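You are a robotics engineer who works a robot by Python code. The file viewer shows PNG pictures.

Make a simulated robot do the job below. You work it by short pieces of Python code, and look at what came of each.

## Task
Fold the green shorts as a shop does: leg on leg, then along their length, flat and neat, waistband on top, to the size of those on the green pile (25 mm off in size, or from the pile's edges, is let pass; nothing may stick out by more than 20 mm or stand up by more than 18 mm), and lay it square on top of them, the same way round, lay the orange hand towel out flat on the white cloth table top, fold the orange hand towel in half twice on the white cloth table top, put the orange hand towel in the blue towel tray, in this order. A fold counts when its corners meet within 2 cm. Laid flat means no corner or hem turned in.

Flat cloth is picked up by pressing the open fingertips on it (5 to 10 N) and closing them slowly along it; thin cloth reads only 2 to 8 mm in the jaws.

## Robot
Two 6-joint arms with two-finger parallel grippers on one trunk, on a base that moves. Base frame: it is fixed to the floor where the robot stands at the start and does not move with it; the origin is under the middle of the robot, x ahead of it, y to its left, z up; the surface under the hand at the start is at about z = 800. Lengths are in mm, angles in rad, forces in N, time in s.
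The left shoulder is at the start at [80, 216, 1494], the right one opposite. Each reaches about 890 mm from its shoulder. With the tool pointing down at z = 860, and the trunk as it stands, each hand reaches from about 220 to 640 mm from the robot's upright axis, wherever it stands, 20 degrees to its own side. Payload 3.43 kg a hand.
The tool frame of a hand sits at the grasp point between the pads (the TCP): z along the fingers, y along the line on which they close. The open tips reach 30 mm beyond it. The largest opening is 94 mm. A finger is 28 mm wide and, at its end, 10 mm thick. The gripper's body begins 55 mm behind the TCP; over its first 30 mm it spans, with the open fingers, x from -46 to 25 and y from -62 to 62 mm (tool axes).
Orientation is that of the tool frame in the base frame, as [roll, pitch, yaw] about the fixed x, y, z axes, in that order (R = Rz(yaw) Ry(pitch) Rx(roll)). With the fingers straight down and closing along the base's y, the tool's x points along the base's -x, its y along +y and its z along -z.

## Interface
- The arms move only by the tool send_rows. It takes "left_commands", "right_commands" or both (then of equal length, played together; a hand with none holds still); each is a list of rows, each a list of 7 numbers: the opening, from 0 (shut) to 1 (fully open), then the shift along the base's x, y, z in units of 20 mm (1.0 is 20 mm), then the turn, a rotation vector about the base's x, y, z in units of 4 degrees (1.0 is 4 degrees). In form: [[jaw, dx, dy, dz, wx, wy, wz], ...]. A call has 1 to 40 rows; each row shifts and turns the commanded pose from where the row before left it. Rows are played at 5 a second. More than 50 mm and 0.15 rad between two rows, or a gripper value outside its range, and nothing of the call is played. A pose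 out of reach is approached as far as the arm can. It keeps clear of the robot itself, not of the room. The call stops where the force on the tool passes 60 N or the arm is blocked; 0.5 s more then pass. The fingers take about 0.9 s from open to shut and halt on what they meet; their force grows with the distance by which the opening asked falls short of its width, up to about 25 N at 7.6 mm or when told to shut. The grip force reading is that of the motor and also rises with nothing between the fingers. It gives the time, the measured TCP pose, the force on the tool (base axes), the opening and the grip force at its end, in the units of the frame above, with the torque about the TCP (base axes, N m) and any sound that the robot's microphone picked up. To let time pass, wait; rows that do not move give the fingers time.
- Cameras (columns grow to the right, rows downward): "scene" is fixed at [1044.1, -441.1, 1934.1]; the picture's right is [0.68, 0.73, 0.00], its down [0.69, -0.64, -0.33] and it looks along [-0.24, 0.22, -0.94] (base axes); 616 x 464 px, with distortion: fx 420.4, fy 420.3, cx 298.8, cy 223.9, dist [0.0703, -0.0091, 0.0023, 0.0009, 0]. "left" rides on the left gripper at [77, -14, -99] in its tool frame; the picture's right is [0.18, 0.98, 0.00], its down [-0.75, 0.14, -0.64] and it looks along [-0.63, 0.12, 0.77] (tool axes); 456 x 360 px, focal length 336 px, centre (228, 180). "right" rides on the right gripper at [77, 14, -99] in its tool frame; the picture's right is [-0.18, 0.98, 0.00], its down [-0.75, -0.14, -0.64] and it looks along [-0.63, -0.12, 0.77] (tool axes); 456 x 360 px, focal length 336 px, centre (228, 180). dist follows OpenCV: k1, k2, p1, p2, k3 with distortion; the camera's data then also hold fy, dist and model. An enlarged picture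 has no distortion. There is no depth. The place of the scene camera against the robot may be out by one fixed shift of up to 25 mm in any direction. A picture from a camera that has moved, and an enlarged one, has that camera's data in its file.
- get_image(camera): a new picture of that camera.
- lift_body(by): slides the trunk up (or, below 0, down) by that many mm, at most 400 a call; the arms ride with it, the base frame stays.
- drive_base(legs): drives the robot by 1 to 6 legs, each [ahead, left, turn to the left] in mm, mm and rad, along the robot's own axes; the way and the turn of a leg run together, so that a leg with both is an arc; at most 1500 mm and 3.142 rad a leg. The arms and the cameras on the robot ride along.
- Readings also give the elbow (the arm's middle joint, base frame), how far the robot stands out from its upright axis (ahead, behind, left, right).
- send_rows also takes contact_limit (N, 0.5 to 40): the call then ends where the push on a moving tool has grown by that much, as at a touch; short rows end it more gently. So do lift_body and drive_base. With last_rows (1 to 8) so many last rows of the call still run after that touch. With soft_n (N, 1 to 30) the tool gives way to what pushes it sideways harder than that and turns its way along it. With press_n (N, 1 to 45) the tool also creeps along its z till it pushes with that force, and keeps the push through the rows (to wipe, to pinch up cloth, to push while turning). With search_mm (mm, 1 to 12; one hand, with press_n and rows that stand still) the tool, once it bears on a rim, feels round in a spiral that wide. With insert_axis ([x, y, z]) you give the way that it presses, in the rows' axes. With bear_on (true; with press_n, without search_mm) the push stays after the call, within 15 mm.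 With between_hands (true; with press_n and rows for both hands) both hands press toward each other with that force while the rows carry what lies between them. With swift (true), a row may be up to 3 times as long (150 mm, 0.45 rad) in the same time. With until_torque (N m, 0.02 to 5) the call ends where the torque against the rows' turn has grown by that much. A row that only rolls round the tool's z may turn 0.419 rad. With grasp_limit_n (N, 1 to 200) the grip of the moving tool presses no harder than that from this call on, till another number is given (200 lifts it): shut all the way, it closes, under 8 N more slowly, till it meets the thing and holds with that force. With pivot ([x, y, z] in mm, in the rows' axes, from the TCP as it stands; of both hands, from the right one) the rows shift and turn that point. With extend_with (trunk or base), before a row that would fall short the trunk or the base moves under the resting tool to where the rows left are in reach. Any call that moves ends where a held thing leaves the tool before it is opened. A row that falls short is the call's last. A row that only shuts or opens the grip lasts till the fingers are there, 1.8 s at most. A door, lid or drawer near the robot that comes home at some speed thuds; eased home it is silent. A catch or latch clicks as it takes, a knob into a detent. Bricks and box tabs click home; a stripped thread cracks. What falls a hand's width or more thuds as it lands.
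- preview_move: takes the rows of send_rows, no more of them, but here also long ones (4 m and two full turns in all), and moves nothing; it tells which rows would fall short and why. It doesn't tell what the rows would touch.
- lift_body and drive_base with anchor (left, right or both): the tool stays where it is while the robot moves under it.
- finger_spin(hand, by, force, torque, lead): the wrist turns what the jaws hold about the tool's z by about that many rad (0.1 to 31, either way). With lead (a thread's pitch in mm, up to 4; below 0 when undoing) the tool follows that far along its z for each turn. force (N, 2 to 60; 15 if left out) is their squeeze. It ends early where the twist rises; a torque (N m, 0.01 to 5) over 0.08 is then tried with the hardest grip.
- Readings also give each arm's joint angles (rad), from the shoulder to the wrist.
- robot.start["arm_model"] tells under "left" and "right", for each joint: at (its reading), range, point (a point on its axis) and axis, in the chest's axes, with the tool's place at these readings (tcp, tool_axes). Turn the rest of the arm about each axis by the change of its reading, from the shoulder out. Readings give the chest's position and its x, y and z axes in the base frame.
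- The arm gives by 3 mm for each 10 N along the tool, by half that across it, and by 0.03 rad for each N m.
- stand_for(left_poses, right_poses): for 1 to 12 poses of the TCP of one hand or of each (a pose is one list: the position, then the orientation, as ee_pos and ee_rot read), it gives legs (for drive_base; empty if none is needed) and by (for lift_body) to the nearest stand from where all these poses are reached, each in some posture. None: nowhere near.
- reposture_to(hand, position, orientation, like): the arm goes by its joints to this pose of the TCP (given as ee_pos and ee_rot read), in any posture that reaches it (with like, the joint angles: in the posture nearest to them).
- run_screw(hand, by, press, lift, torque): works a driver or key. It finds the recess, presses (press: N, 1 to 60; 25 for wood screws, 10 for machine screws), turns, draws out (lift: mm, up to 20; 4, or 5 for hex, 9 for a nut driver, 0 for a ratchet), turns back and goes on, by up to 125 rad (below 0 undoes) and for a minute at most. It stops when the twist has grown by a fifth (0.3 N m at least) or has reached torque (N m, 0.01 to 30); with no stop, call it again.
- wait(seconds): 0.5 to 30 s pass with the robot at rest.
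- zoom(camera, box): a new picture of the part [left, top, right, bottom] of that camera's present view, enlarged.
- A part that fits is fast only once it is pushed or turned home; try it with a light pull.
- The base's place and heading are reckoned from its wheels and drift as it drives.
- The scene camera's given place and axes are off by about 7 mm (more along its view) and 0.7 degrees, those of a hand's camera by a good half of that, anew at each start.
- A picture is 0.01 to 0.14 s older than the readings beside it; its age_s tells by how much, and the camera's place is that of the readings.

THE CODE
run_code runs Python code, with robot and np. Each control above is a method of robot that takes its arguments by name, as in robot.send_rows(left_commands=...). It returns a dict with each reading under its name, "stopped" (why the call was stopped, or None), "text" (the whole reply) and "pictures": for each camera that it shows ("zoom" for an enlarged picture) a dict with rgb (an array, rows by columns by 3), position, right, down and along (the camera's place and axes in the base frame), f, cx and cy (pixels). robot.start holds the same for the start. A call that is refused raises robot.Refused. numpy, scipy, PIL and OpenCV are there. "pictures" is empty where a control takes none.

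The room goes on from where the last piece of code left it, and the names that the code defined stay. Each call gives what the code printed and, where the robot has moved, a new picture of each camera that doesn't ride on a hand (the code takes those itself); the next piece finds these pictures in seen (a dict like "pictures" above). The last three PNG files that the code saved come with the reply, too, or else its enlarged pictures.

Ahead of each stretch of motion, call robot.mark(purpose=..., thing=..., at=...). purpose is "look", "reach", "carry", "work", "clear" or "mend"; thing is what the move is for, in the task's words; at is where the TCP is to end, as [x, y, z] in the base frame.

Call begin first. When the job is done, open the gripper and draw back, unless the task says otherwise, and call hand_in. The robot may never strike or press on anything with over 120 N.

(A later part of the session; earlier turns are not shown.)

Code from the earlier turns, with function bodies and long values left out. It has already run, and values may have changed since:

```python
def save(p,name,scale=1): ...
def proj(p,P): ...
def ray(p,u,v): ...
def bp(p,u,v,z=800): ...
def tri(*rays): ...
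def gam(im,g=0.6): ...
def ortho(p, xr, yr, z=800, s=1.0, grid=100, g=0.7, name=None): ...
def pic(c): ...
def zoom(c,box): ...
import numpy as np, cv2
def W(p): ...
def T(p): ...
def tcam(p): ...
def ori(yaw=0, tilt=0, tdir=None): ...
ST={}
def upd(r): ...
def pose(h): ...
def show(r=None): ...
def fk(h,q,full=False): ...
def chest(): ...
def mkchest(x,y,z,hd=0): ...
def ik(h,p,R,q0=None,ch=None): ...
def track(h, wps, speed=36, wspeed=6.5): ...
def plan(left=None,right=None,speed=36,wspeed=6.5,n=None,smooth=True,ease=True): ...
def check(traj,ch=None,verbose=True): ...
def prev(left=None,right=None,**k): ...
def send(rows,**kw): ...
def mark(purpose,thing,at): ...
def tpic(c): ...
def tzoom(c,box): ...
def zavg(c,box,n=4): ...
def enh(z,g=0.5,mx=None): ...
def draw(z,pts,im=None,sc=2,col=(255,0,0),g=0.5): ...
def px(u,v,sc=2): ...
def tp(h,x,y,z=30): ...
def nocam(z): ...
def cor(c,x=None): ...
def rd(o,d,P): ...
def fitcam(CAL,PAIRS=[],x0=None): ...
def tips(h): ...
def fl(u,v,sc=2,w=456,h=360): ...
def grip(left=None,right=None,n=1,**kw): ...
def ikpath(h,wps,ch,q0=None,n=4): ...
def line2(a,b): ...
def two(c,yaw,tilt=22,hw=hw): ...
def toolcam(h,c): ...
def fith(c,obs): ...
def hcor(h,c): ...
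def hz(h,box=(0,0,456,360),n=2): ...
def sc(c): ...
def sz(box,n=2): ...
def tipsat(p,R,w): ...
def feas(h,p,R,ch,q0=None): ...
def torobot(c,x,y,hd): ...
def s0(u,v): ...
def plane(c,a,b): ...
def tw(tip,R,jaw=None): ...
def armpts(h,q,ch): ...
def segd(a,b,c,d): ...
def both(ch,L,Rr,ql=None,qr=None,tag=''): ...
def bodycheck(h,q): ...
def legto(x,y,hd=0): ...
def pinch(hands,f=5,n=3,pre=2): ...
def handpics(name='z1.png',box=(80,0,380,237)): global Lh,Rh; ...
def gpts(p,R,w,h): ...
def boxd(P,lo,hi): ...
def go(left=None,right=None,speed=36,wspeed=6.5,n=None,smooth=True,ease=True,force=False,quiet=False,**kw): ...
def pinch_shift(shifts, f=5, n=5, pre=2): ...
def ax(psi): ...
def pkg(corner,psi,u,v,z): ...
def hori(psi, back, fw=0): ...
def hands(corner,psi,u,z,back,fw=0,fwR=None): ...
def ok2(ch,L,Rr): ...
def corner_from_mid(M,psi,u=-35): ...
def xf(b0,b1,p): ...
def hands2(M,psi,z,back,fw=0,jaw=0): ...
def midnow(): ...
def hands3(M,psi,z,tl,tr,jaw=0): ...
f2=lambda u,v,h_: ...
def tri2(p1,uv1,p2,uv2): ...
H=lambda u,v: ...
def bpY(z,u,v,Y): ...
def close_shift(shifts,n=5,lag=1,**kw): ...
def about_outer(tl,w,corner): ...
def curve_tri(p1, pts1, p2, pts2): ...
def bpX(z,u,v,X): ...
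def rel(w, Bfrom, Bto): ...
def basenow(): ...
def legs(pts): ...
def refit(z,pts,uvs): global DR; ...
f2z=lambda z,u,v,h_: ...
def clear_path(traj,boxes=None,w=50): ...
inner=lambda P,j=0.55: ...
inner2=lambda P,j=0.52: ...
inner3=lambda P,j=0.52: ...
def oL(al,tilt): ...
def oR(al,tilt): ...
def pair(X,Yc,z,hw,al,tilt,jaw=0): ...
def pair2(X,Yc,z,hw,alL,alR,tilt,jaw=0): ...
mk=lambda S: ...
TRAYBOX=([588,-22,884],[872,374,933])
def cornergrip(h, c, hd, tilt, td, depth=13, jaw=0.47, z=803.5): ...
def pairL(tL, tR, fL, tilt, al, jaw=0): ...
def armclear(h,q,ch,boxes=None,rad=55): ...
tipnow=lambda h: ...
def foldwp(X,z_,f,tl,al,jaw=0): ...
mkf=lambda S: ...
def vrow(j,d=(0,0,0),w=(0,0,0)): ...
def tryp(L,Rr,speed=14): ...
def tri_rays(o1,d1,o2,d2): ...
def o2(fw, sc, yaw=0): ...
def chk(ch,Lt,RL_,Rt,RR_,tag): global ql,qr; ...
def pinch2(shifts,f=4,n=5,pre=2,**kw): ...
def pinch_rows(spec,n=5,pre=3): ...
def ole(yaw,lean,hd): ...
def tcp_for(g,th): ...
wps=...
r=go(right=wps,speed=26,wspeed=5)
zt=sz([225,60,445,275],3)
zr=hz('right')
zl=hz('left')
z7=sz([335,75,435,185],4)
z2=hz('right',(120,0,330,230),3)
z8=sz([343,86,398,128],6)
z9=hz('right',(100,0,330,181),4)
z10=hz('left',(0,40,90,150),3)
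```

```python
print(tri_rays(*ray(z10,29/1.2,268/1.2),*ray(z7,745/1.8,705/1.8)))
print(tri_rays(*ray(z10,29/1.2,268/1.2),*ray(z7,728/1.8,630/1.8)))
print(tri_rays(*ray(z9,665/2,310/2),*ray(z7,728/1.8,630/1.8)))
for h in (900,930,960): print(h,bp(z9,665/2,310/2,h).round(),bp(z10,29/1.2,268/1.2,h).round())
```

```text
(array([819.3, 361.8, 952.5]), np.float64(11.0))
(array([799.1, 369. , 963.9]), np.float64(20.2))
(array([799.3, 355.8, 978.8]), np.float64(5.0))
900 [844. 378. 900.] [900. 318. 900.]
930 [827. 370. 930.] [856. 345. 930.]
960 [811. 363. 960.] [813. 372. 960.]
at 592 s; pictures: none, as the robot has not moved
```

```python
mark('carry','orange hand towel into the blue towel tray',(730,105,945))
wps=[tw((731,301,1100),o2(3,15),0),tw((730,288,1076),o2(2,17),0),tw((729,250,1034),o2(1,19),0),tw((728,188,970),o2(0,21),0),tw((728,140,930),o2(0,21),0),tw((728,115,916),o2(0,21),0)]
r=go(right=wps,speed=17,wspeed=5)
print(tipnow('right'))
zt=sz([225,90,435,275],3); save(enh(zt),'a.png',1.5)
ortho(dict(zt,rgb=enh(zt)),(560,900),(-50,400),903,2,grid=50,g=1,name='c.png')
zr=hz('right'); zl=hz('left'); save(np.hstack([enh(zl),enh(zr)]),'b.png',1.5)
```

```text
left [ 677.1  530.1 1067.9] z [ 0.38  0.   -0.93] yaw 0.2 w 39.8 gf 0.1 F [-0.3 -0.7 -0.3] q [0.37, 0.056, 0.0, 2.016, 0.14, -1.709, -0.326]
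right [725.8 102.3 942.9] z [-0.    0.36 -0.93] yaw 0.2 w 16.3 gf 14.3 F [ 0.4 -0.1  0.3] q [-0.129, 0.29, 0.0, 1.311, 0.365, -1.553, 0.131]
base [191. 187.] 0.3 chest z 1497.4 t 596.1
[725.80320417 113.08254674 914.91495378]
at 596 s; pictures: scene, a.png, c.png, b.png
```

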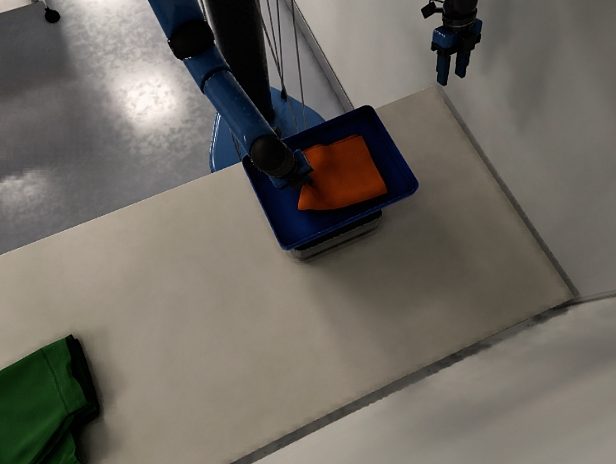

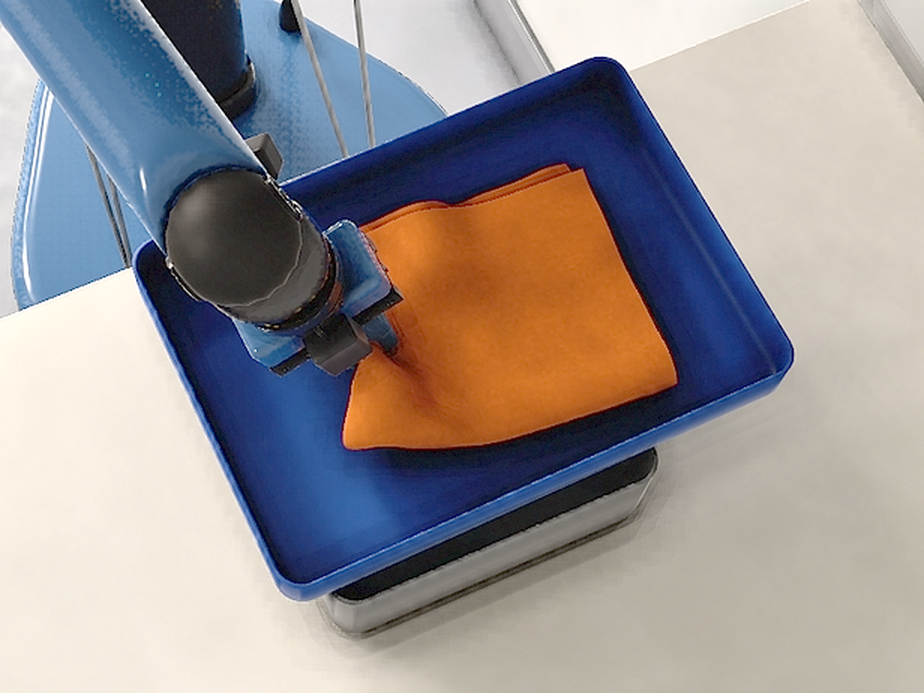

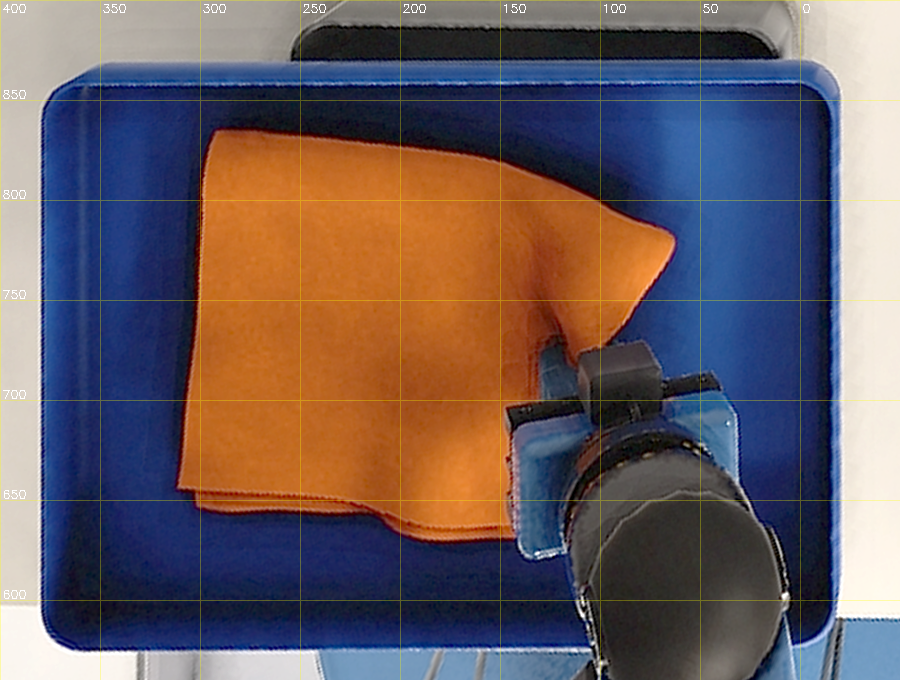

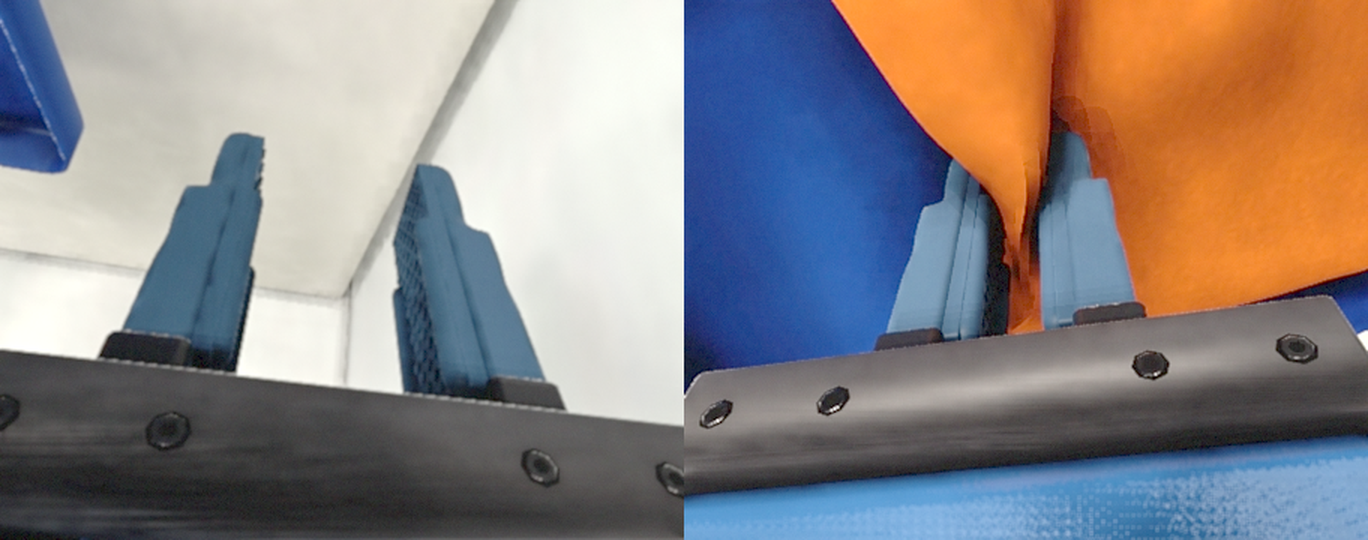

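```python
r=go(right=[tw((730,100,909),o2(0,21),0),tw((732,92,902),o2(0,21),0)],speed=8)
print(tipnow('right'))
zt=sz([225,90,435,275],3)
ortho(dict(zt,rgb=enh(zt)),(560,900),(-50,400),903,2,grid=50,g=1,name='c.png')
z7=sz([325,122,375,160],6); save(enh(z7),'a.png',1.5)
```

```text
left [ 676.7  530.1 1068.1] z [ 0.38  0.   -0.93] yaw 0.2 w 39.8 gf 0.1 F [-0.4 -0.6 -0.3] q [0.37, 0.056, 0.0, 2.016, 0.14, -1.707, -0.326]
right [732.8  83.1 931.6] z [-0.    0.36 -0.93] yaw 0.2 w 16.5 gf 15.9 F [-0.7  0.8  3.8] q [-0.084, 0.312, 0.0, 1.244, 0.37, -1.527, 0.073]
base [191. 187.] 0.3 chest z 1498.0 t 597.5
[732.77235975  93.99747448 903.64749294]
at 598 s; pictures: scene, c.png, a.png
```

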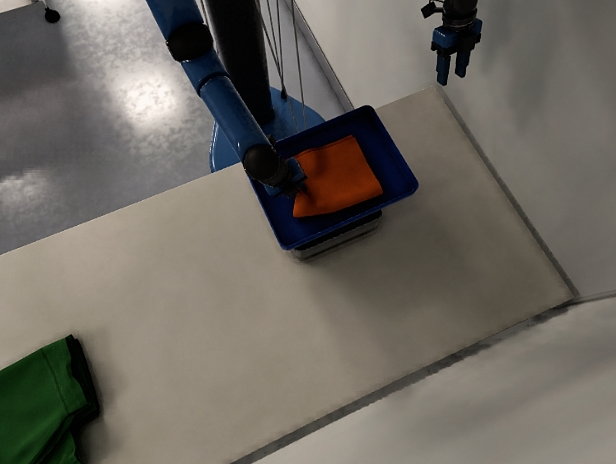

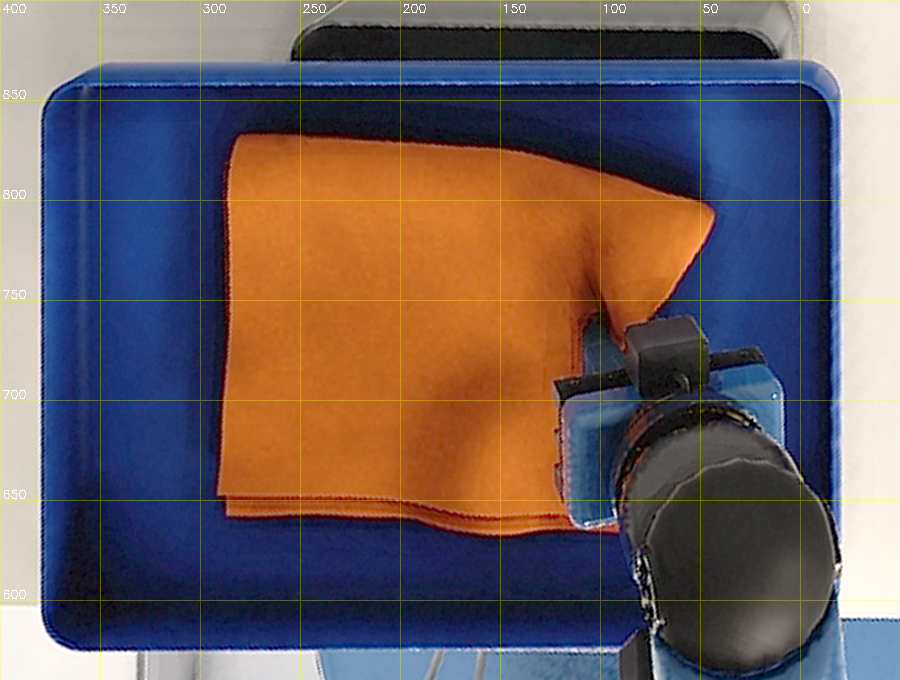

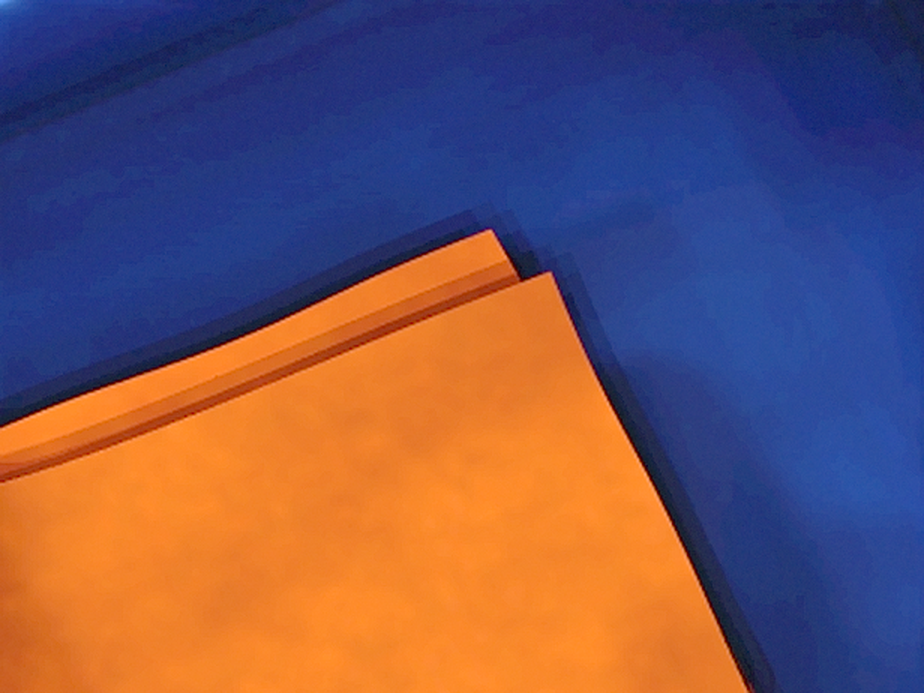

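```python
mark('reach','blue towel tray: left end',(660,412,980))
r=go(left=[tw((662,408,950),ori(-18,6,-60),0.42)],speed=30)
zl=hz('left'); save(enh(zl),'a.png',1.5)
uv=proj(zl,np.array([648,287,905.])); print(uv,zl['position'])
u,v=uv; b=[int(max(0,min(456-150,u-75))),int(max(0,v-60))]; 
z1=hz('left',(b[0],b[1],b[0]+150,b[1]+118),4); save(enh(z1),'b.png',2)
```

```text
left [660.  409.8 980. ] z [ 0.06 -0.09 -0.99] yaw -18.4 w 39.8 gf 0.1 F [ 0.1  1.  -0.3] q [0.072, 0.073, 0.0, 1.756, 0.098, -1.78, -0.368]
right [732.9  83.1 931.7] z [-0.    0.36 -0.93] yaw 0.3 w 16.5 gf 15.6 F [-0.7  0.5  4. ] q [-0.086, 0.312, 0.0, 1.243, 0.37, -1.529, 0.073]
base [191. 187.] 0.3 chest z 1498.0 t 599.4
[ 2.9414746  70.46804757] [ 584.23103411  431.95526758 1065.69170093]
at 599 s; pictures: scene, a.png, b.png
```

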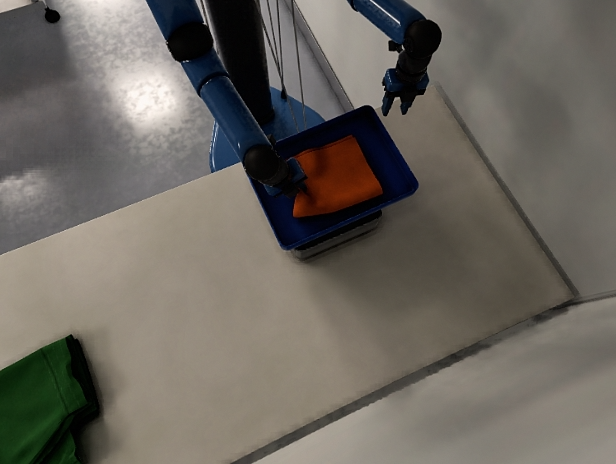

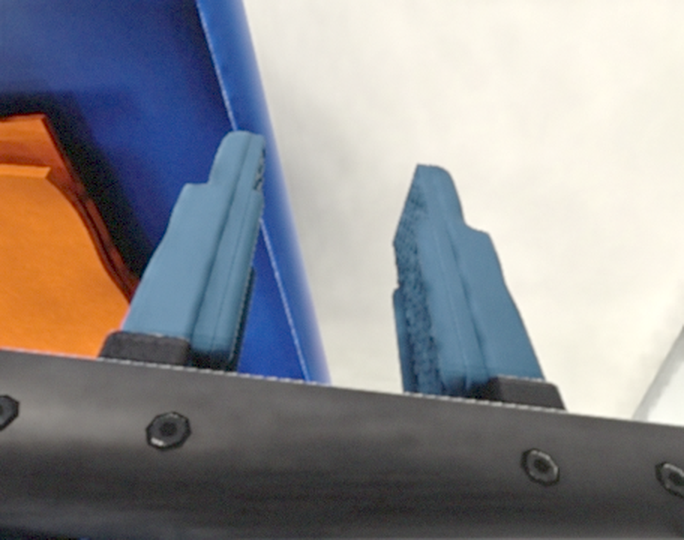

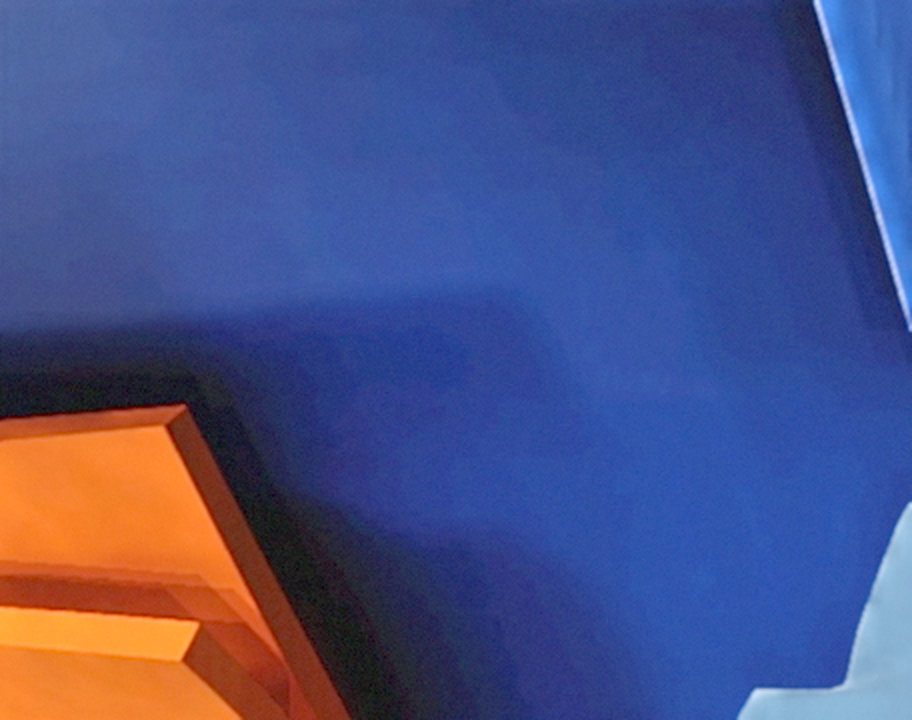

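```python
z1b=hz('left',(0,70,130,240),6); save(enh(z1b,0.4,mx=160),'a.png',2)
print(z1b['rgb'].shape)
print('TR top',tri_rays(*ray(z1,168/2,426/2),*ray(z7,491/1.5,229/1.5)))
print('BR top',tri_rays(*ray(z1,183/2,661/2),*ray(z7,552/1.5,271/1.5)))
z8=sz([280,130,360,190],6); save(enh(z8),'b.png',1.5)
zr=hz('right'); save(enh(zr),'c.png',1.5)
```

```text
(360, 456, 3)
TR top (array([649.7, 291.1, 903.4]), np.float64(15.2))
BR top (array([666.1, 290.9, 917.2]), np.float64(14.7))
at 599 s; pictures: a.png, b.png, c.png
```

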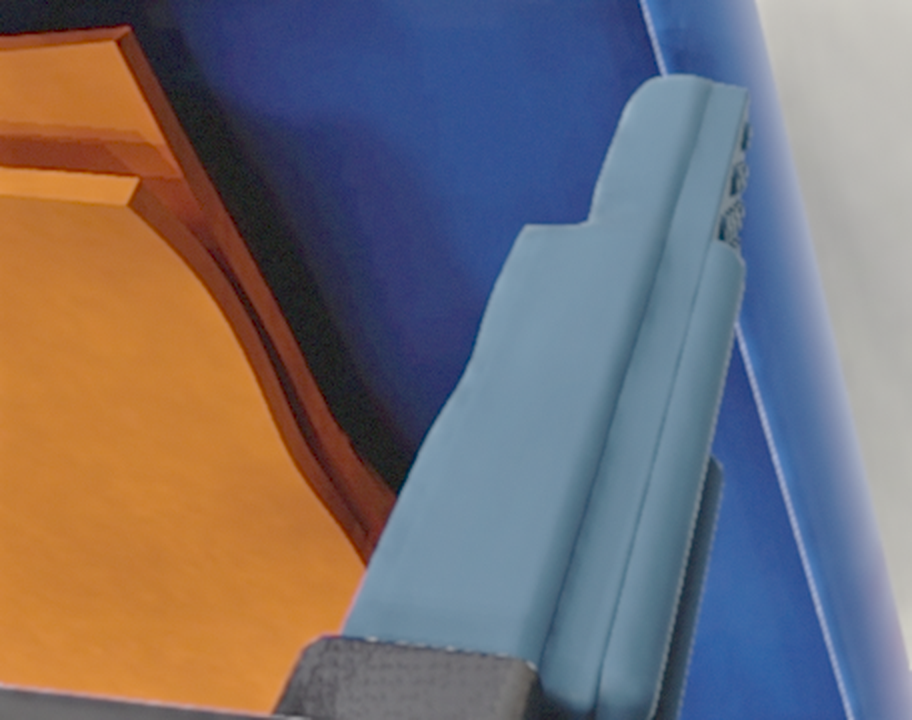

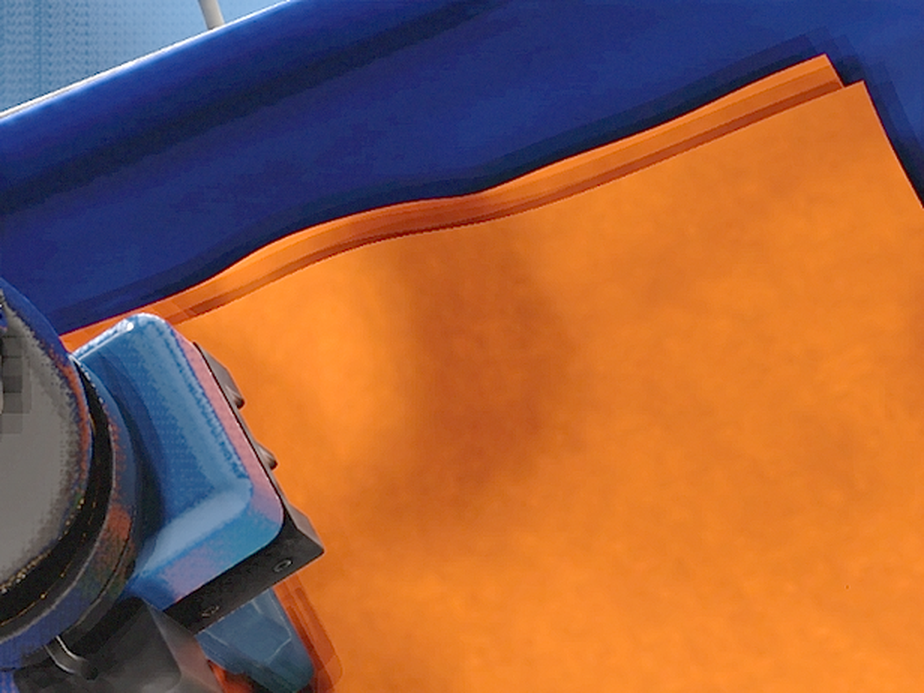

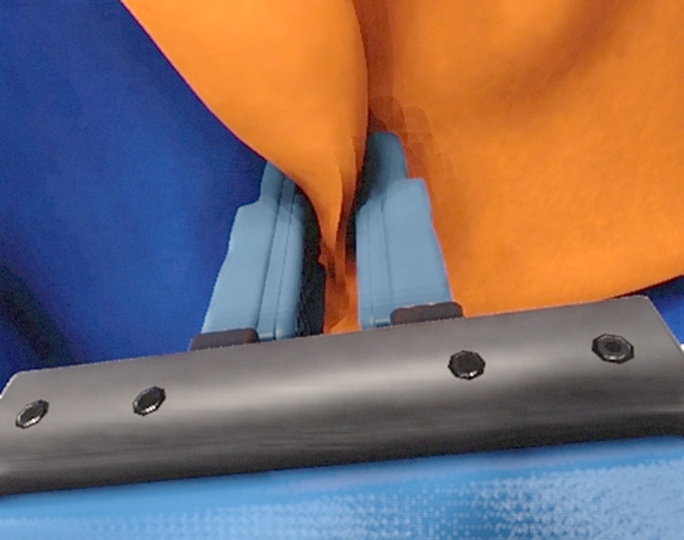

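```python
mark('look','orange hand towel: lower corners in the tray',(588,382,987))
wl=tw((598,368,962),ori(-55,35,-55),0.6)
ql,qr=np.array(ST['left_joint angles']),np.array(ST['right_joint angles'])
both(chest(),wl[:2],pose('right'),ql,qr); print(boxd(gpts(wl[0],wl[1],56,'left'),*TRAYBOX))
r=go(left=[wl],speed=24)
zl=hz('left'); save(enh(zl),'a.png',1.5)
uv=proj(zl,np.array([660,292,900.])); print(uv,zl['position'])
u,v=uv; b=[int(max(0,min(456-130,u-65))),int(max(0,v-50))]; 
z3=hz('left',(b[0],b[1],b[0]+130,b[1]+103),6); save(enh(z3,0.45),'b.png',2)
```

```text
L 0 [ 0.3  -0.26  2.    0.58 -1.54 -1.22] R 0 [-0.08  0.31  1.24  0.37 -1.53  0.07] gap 337 elbow z 1138 1165
32.77615529912319
left [589.1 382.7 988.3] z [ 0.33 -0.47 -0.82] yaw -55.0 w 55.7 gf 0.0 F [ 0.5 -0.7  0.2] q [0.302, -0.255, 0.0, 1.997, 0.583, -1.539, -1.222]
right [732.9  83.  931.6] z [ 0.    0.36 -0.93] yaw 0.2 w 16.5 gf 15.3 F [-0.5  0.8  3.8] q [-0.086, 0.312, 0.0, 1.243, 0.37, -1.527, 0.073]
base [191. 187.] 0.3 chest z 1498.0 t 601.6
[218.70602301 102.40394528] [ 518.62765248  468.70057158 1020.09805804]
at 602 s; pictures: scene, a.png, b.png
```

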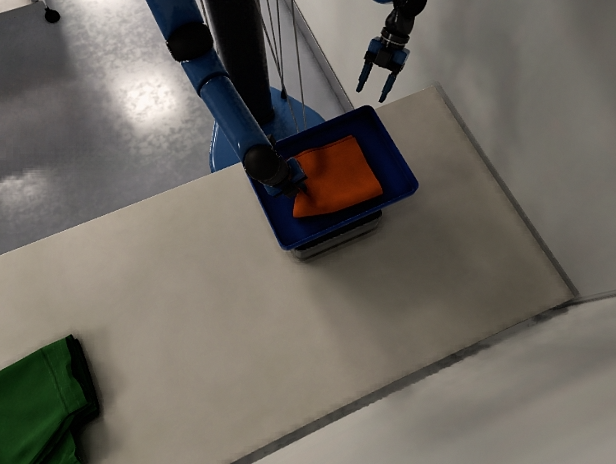

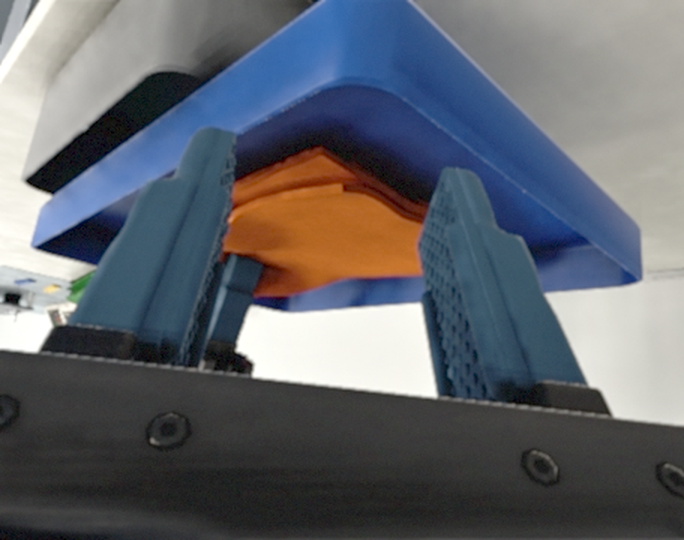

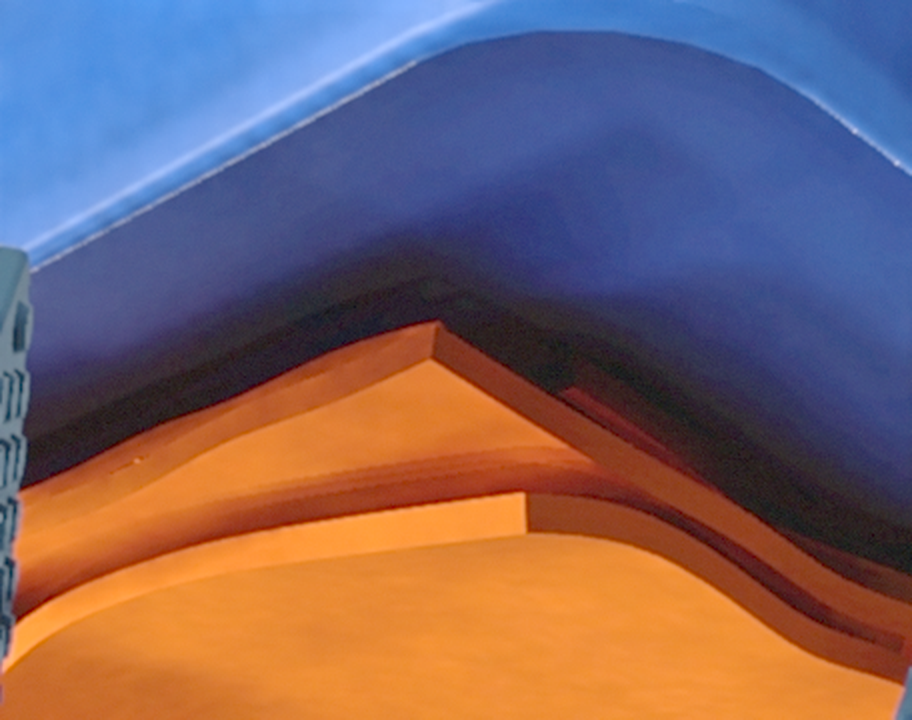

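```python
print('TR top',tri_rays(*ray(z1,168/2,426/2),*ray(z3,433/2,358/2)),'TR bot',tri_rays(*ray(z1,186/2,404/2),*ray(z3,437/2,322/2)))
print('BR top',tri_rays(*ray(z1,183/2,661/2),*ray(z3,527/2,533/2)),'BR bot',tri_rays(*ray(z1,200/2,622/2),*ray(z3,526/2,492/2)))
for h in (886,889,892,895,898,901): print(h,'lower',bp(z3,573/2,387/2,h).round(1),'TRbot',bp(z3,437/2,322/2,h).round(1),'BRbot',bp(z3,526/2,492/2,h).round(1))
z4=hz('left',(195,85,295,150),10)
a=z4['f32'] if 'f32' in z4 else z4['rgb'].astype(float)
save((255*np.clip(a/50,0,1)**0.55).astype(np.uint8),'a.png',2.2)
z5=hz('left',(150,85,240,156),10); a=z5['f32']
save((255*np.clip(a/90,0,1)**0.55).astype(np.uint8),'b.png',2.2)
```

```text
TR top (array([654.2, 296.5, 904.4]), np.float64(2.1)) TR bot (array([654.2, 296.1, 900.2]), np.float64(1.8))
BR top (array([670.6, 295.4, 917.4]), np.float64(2.2)) BR bot (array([669.1, 296. , 913.4]), np.float64(1.9))
886 lower [690.3 276.4 886. ] TRbot [670.  274.4 886. ] BRbot [707.5 250.2 886. ]
889 lower [686.5 280.7 889. ] TRbot [666.6 278.8 889. ] BRbot [703.3 255.1 889. ]
892 lower [682.6 285.  892. ] TRbot [663.2 283.1 892. ] BRbot [699. 260. 892.]
895 lower [678.8 289.3 895. ] TRbot [659.8 287.5 895. ] BRbot [694.8 264.9 895. ]
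898 lower [675.  293.6 898. ] TRbot [656.4 291.8 898. ] BRbot [690.6 269.8 898. ]
901 lower [671.1 297.9 901. ] TRbot [653.  296.2 901. ] BRbot [686.4 274.6 901. ]
at 602 s; pictures: a.png, b.png
```

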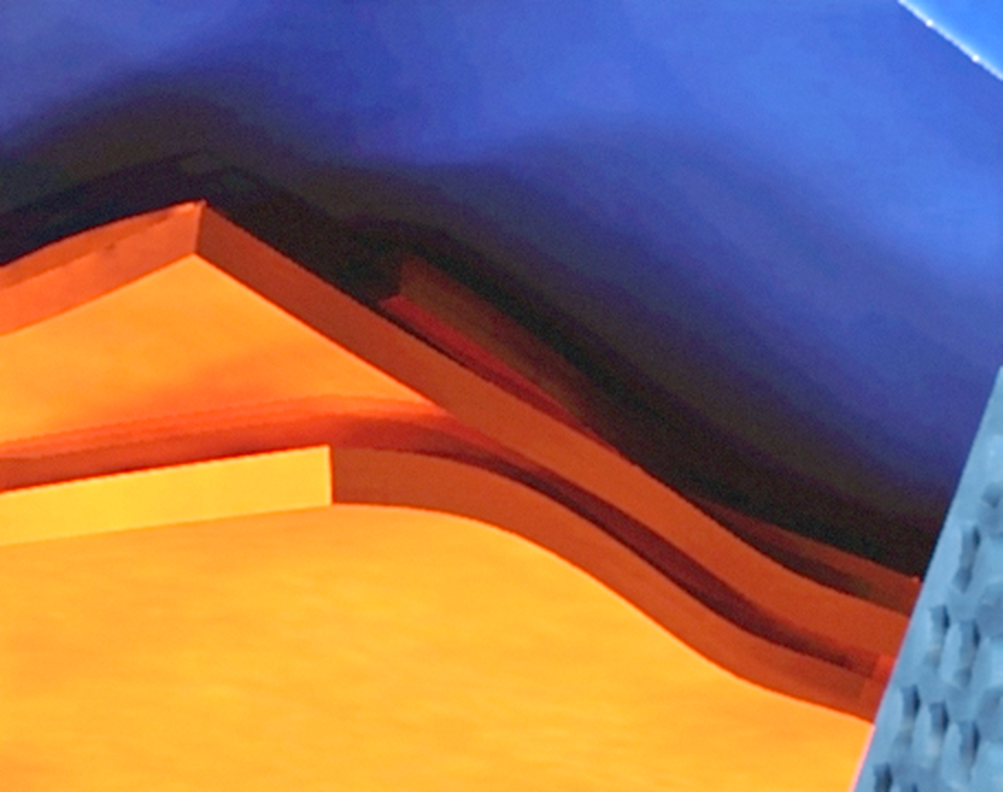

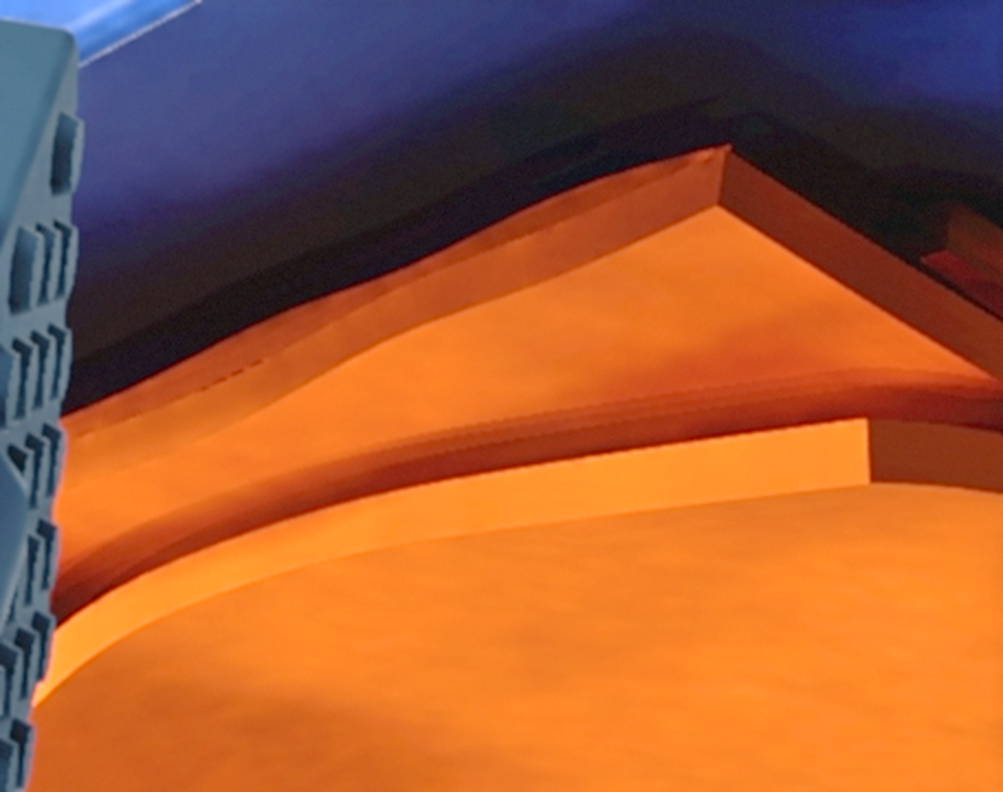

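```python
mark('clear','orange hand towel',(735,70,975))
t0=tipnow('right'); th0=np.radians(21); P0=t0+16.5/2*np.array([0,np.cos(th0),np.sin(th0)])
wps=[]
for g,th,dz in ((22,20,1),(35,17,2),(50,14,3),(66,12,6),(72,11,20),(72,10,45)):
    a=np.radians(th); wps.append(tw(P0+[0,0,dz]-g/2*np.array([0,np.cos(a),np.sin(a)]),o2(0,th),g/94))
r=go(right=wps,speed=8,grasp_limit_n=200)
upd(robot.wait(seconds=1.0))
zt=sz([225,90,435,275],3)
ortho(dict(zt,rgb=enh(zt)),(560,900),(-50,400),903,2,grid=50,g=1,name='c.png')
zr=hz('right'); save(enh(zr),'a.png',1.5)
z3=hz('left',(b[0],b[1],b[0]+130,b[1]+103),6); save(enh(z3,0.4),'b.png',2)
```

```text
left [589.5 382.6 988.1] z [ 0.33 -0.47 -0.82] yaw -54.7 w 55.7 gf 0.0 F [-0.7  0.1 -0.2] q [0.298, -0.255, 0.0, 1.998, 0.578, -1.538, -1.218]
right [733.1  59.9 974.2] z [-0.    0.17 -0.99] yaw -0.5 w 72.0 gf 0.1 F [ 0.4 -0.4  0.4] q [-0.117, 0.312, 0.0, 1.412, 0.175, -1.709, 0.152]
base [191. 187.] 0.3 chest z 1497.9 t 604.3
at 605 s; pictures: scene, c.png, a.png, b.png
```

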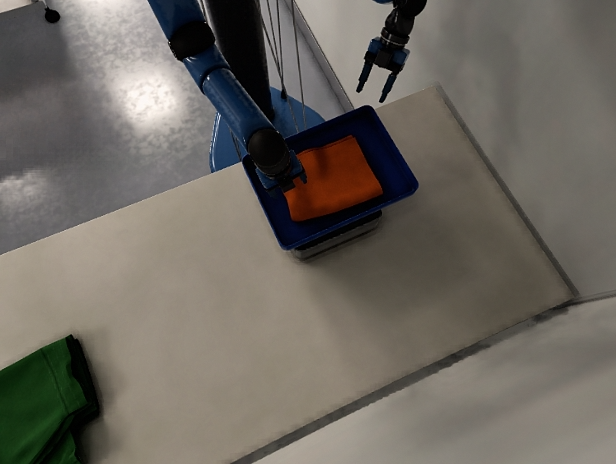

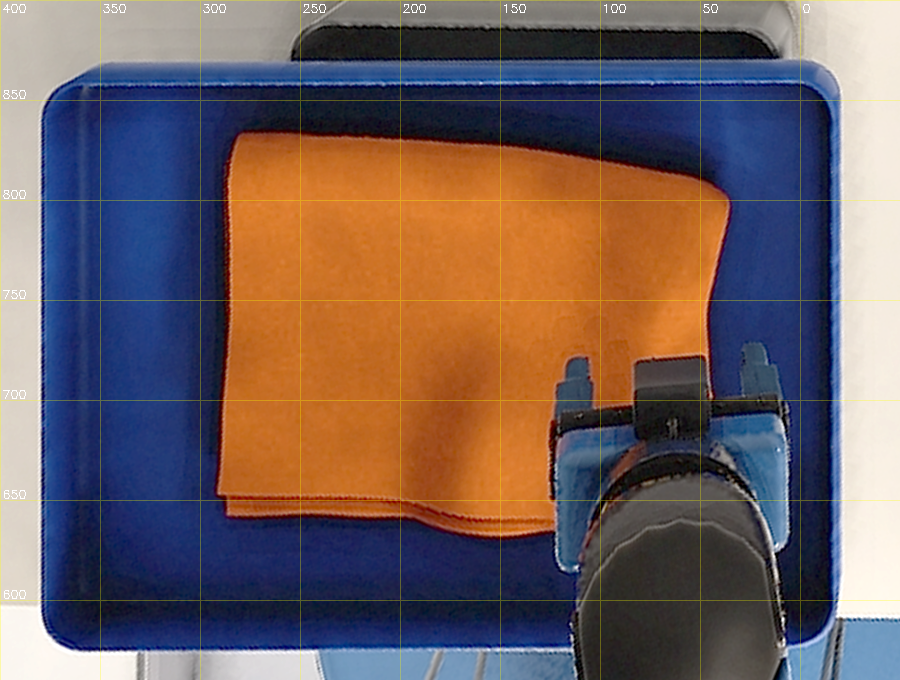

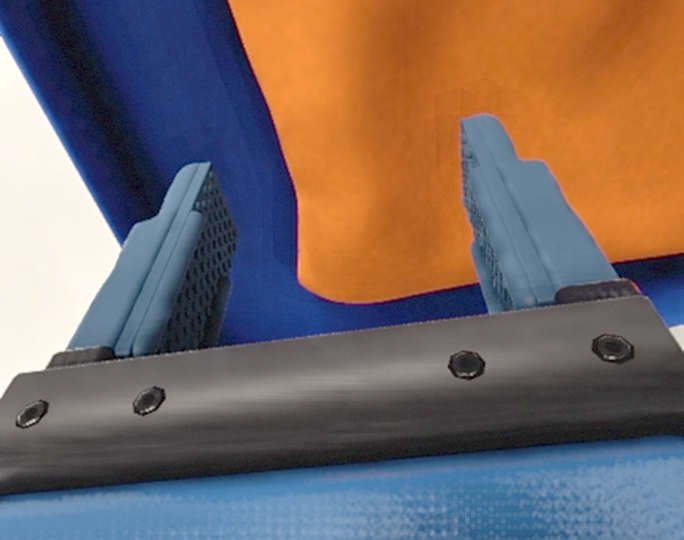

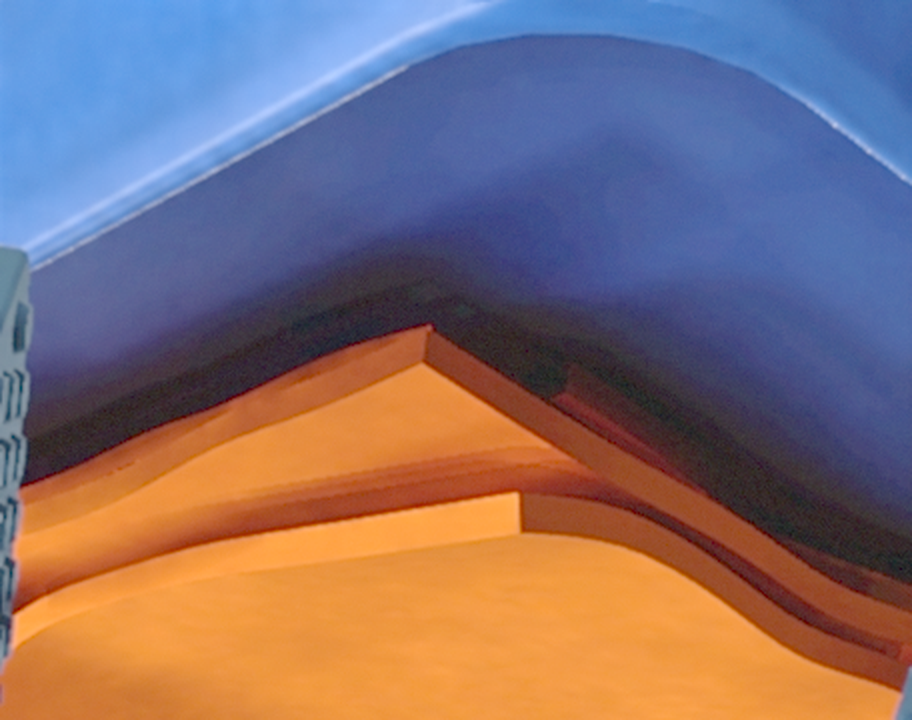

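```python
ql,qr=np.array(ST['left_joint angles']),np.array(ST['right_joint angles'])
c1=mkchest(191,187,1400,0.3); RS2=o2(6,0)
both(c1,pose('left'),pose('right'),ql,qr,'anchored')
for tip in ((812,252,935),(812,252,905),(845,252,903)):
    both(c1,pose('left'),tw(tip,RS2)[:2],ql,qr,str(tip))
mark('mend','orange hand towel: fold at the tail end',(808,252,968))
r=robot.lift_body(by=-98,anchor='both'); upd(r)
r=go(right=[tw((770,150,955),o2(4,5),0.6),tw((810,250,938),RS2,0.5)],speed=30)
print(tipnow('right'))
zr=hz('right'); save(enh(zr),'a.png',1.5)
ortho(dict(zr,rgb=enh(zr)),(730,890),(150,330),905,4,grid=10,g=1,name='b.png')
zt=sz([225,90,435,275],3)
ortho(dict(zt,rgb=enh(zt)),(560,900),(-50,400),903,2,grid=50,g=1,name='c.png')
```

```text
anchored L 0 [ 0.29 -0.2   2.26  0.59 -1.8  -1.03] R 0 [-0.11  0.36  1.65  0.19 -1.99  0.2 ] gap 354 elbow z 1037 1074
(812, 252, 935) L 0 [ 0.29 -0.2   2.26  0.59 -1.8  -1.03] R 0 [-0.49  0.72  1.01 -0.05 -1.64  0.49] gap 252 elbow z 1037 1153
(812, 252, 905) L 0 [ 0.29 -0.2   2.26  0.59 -1.8  -1.03] R 0 [-0.49  0.72  0.92 -0.05 -1.55  0.5 ] gap 250 elbow z 1037 1153
(845, 252, 903) L 0 [ 0.29 -0.2   2.26  0.59 -1.8  -1.03] R 0 [-0.47  0.88  0.62 -0.05 -1.41  0.48] gap 278 elbow z 1037 1197
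left [590.  382.  987.1] z [ 0.33 -0.47 -0.82] yaw -54.7 w 55.7 gf 0.1 F [ 1.1  0.3 -0.3] q [0.298, -0.199, 0.0, 2.253, 0.595, -1.798, -1.044]
right [808.4 252.7 969.2] z [ 0.11 -0.   -0.99] yaw 0.4 w 46.6 gf 0.1 F [-0.1 -0.1  0.9] q [-0.503, 0.724, 0.0, 1.018, -0.054, -1.648, 0.492]
base [191. 187.] 0.3 chest z 1404.2 t 609.7
[811.6165226  252.67529383 939.36842008]
at 610 s; pictures: scene, a.png, b.png, c.png
```

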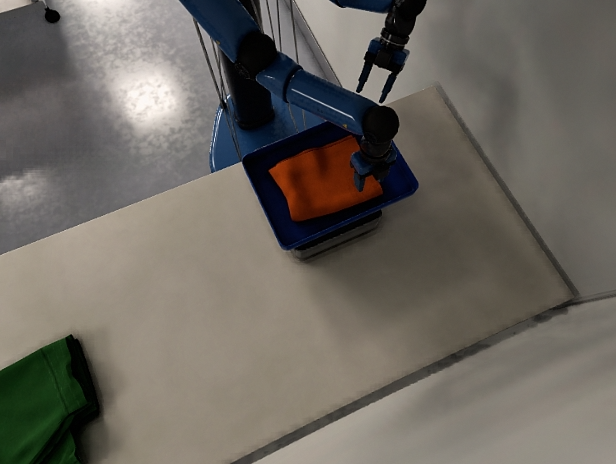

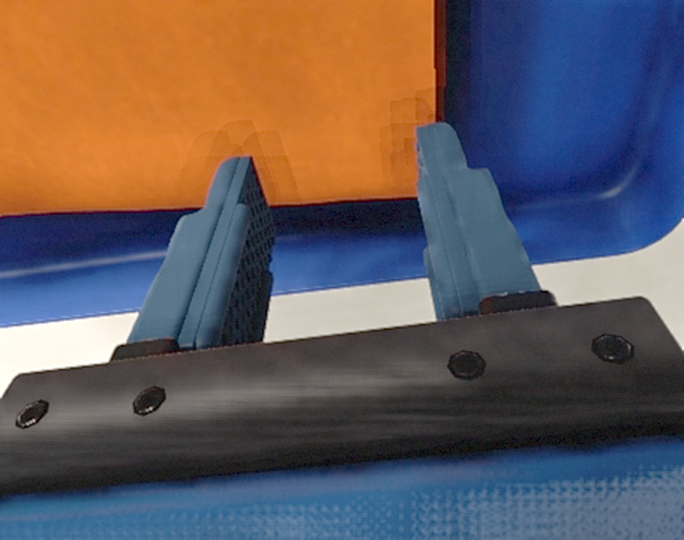

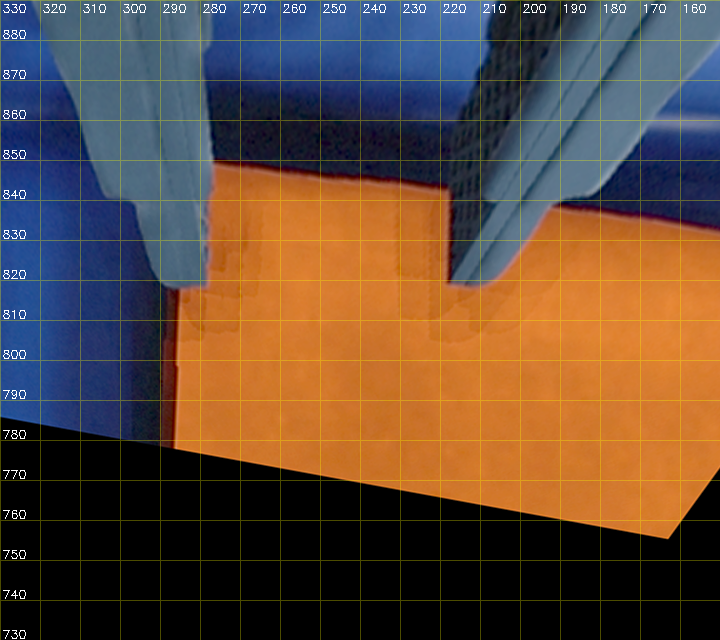

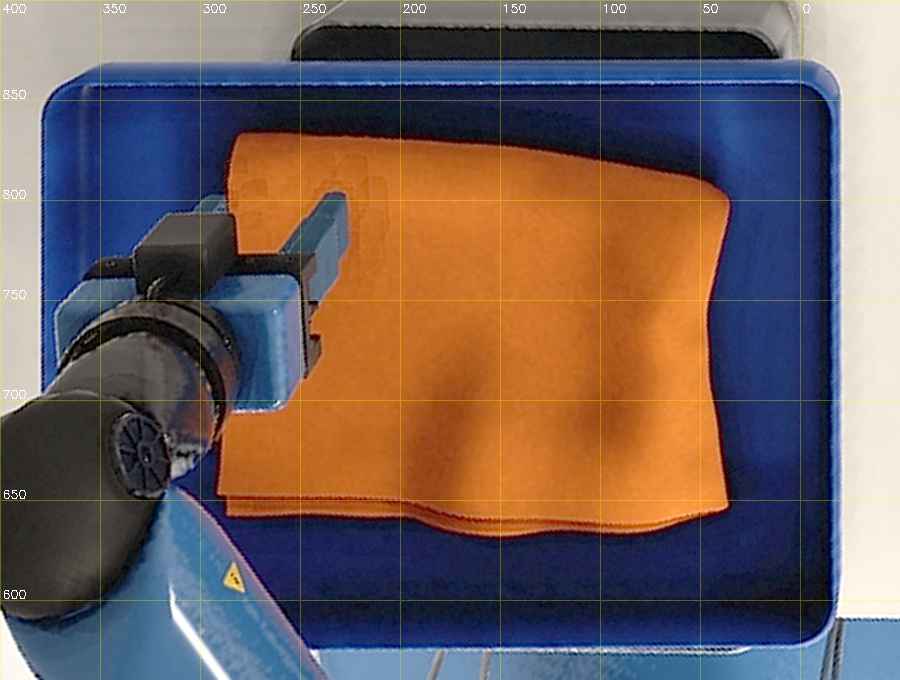

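```python
mark('mend','orange hand towel: stroke the fold back',(843,249,940))
RS2=o2(3,0)
r=go(right=[tw((824,249,920),RS2,0.5)],speed=12,quiet=True)
r=go(right=[tw((825,249,903),RS2,0.5)],speed=2.5,smooth=False,ease=False,contact_limit=2.0); print(tipnow('right'))
z3=hz('left',(b[0],b[1],b[0]+130,b[1]+103),4); save(enh(z3,0.4),'b.png',2)
zr=hz('right'); save(enh(zr),'a.png',1.5)
```

```text
STOPPED: stopped in row 7 (right hand): the force on the tool changed by as much as was asked; the commanded pose now lies on the row's line, as far along as the tool got
left [589.9 382.1 987.1] z [ 0.33 -0.47 -0.82] yaw -54.7 w 55.7 gf 0.0 F [-0.2 -0.3 -0.1] q [0.298, -0.199, 0.0, 2.251, 0.595, -1.798, -1.044]
right [822.1 249.1 935.7] z [ 0.05 -0.   -1.  ] yaw -0.1 w 46.5 gf 0.0 F [-0.8 -0.2  1.2] q [-0.475, 0.829, 0.0, 0.721, -0.024, -1.503, 0.478]
base [191. 187.] 0.3 chest z 1404.2 t 613.0
[823.67618763 249.06154256 905.74055612]
at 613 s; pictures: scene, b.png, a.png
```

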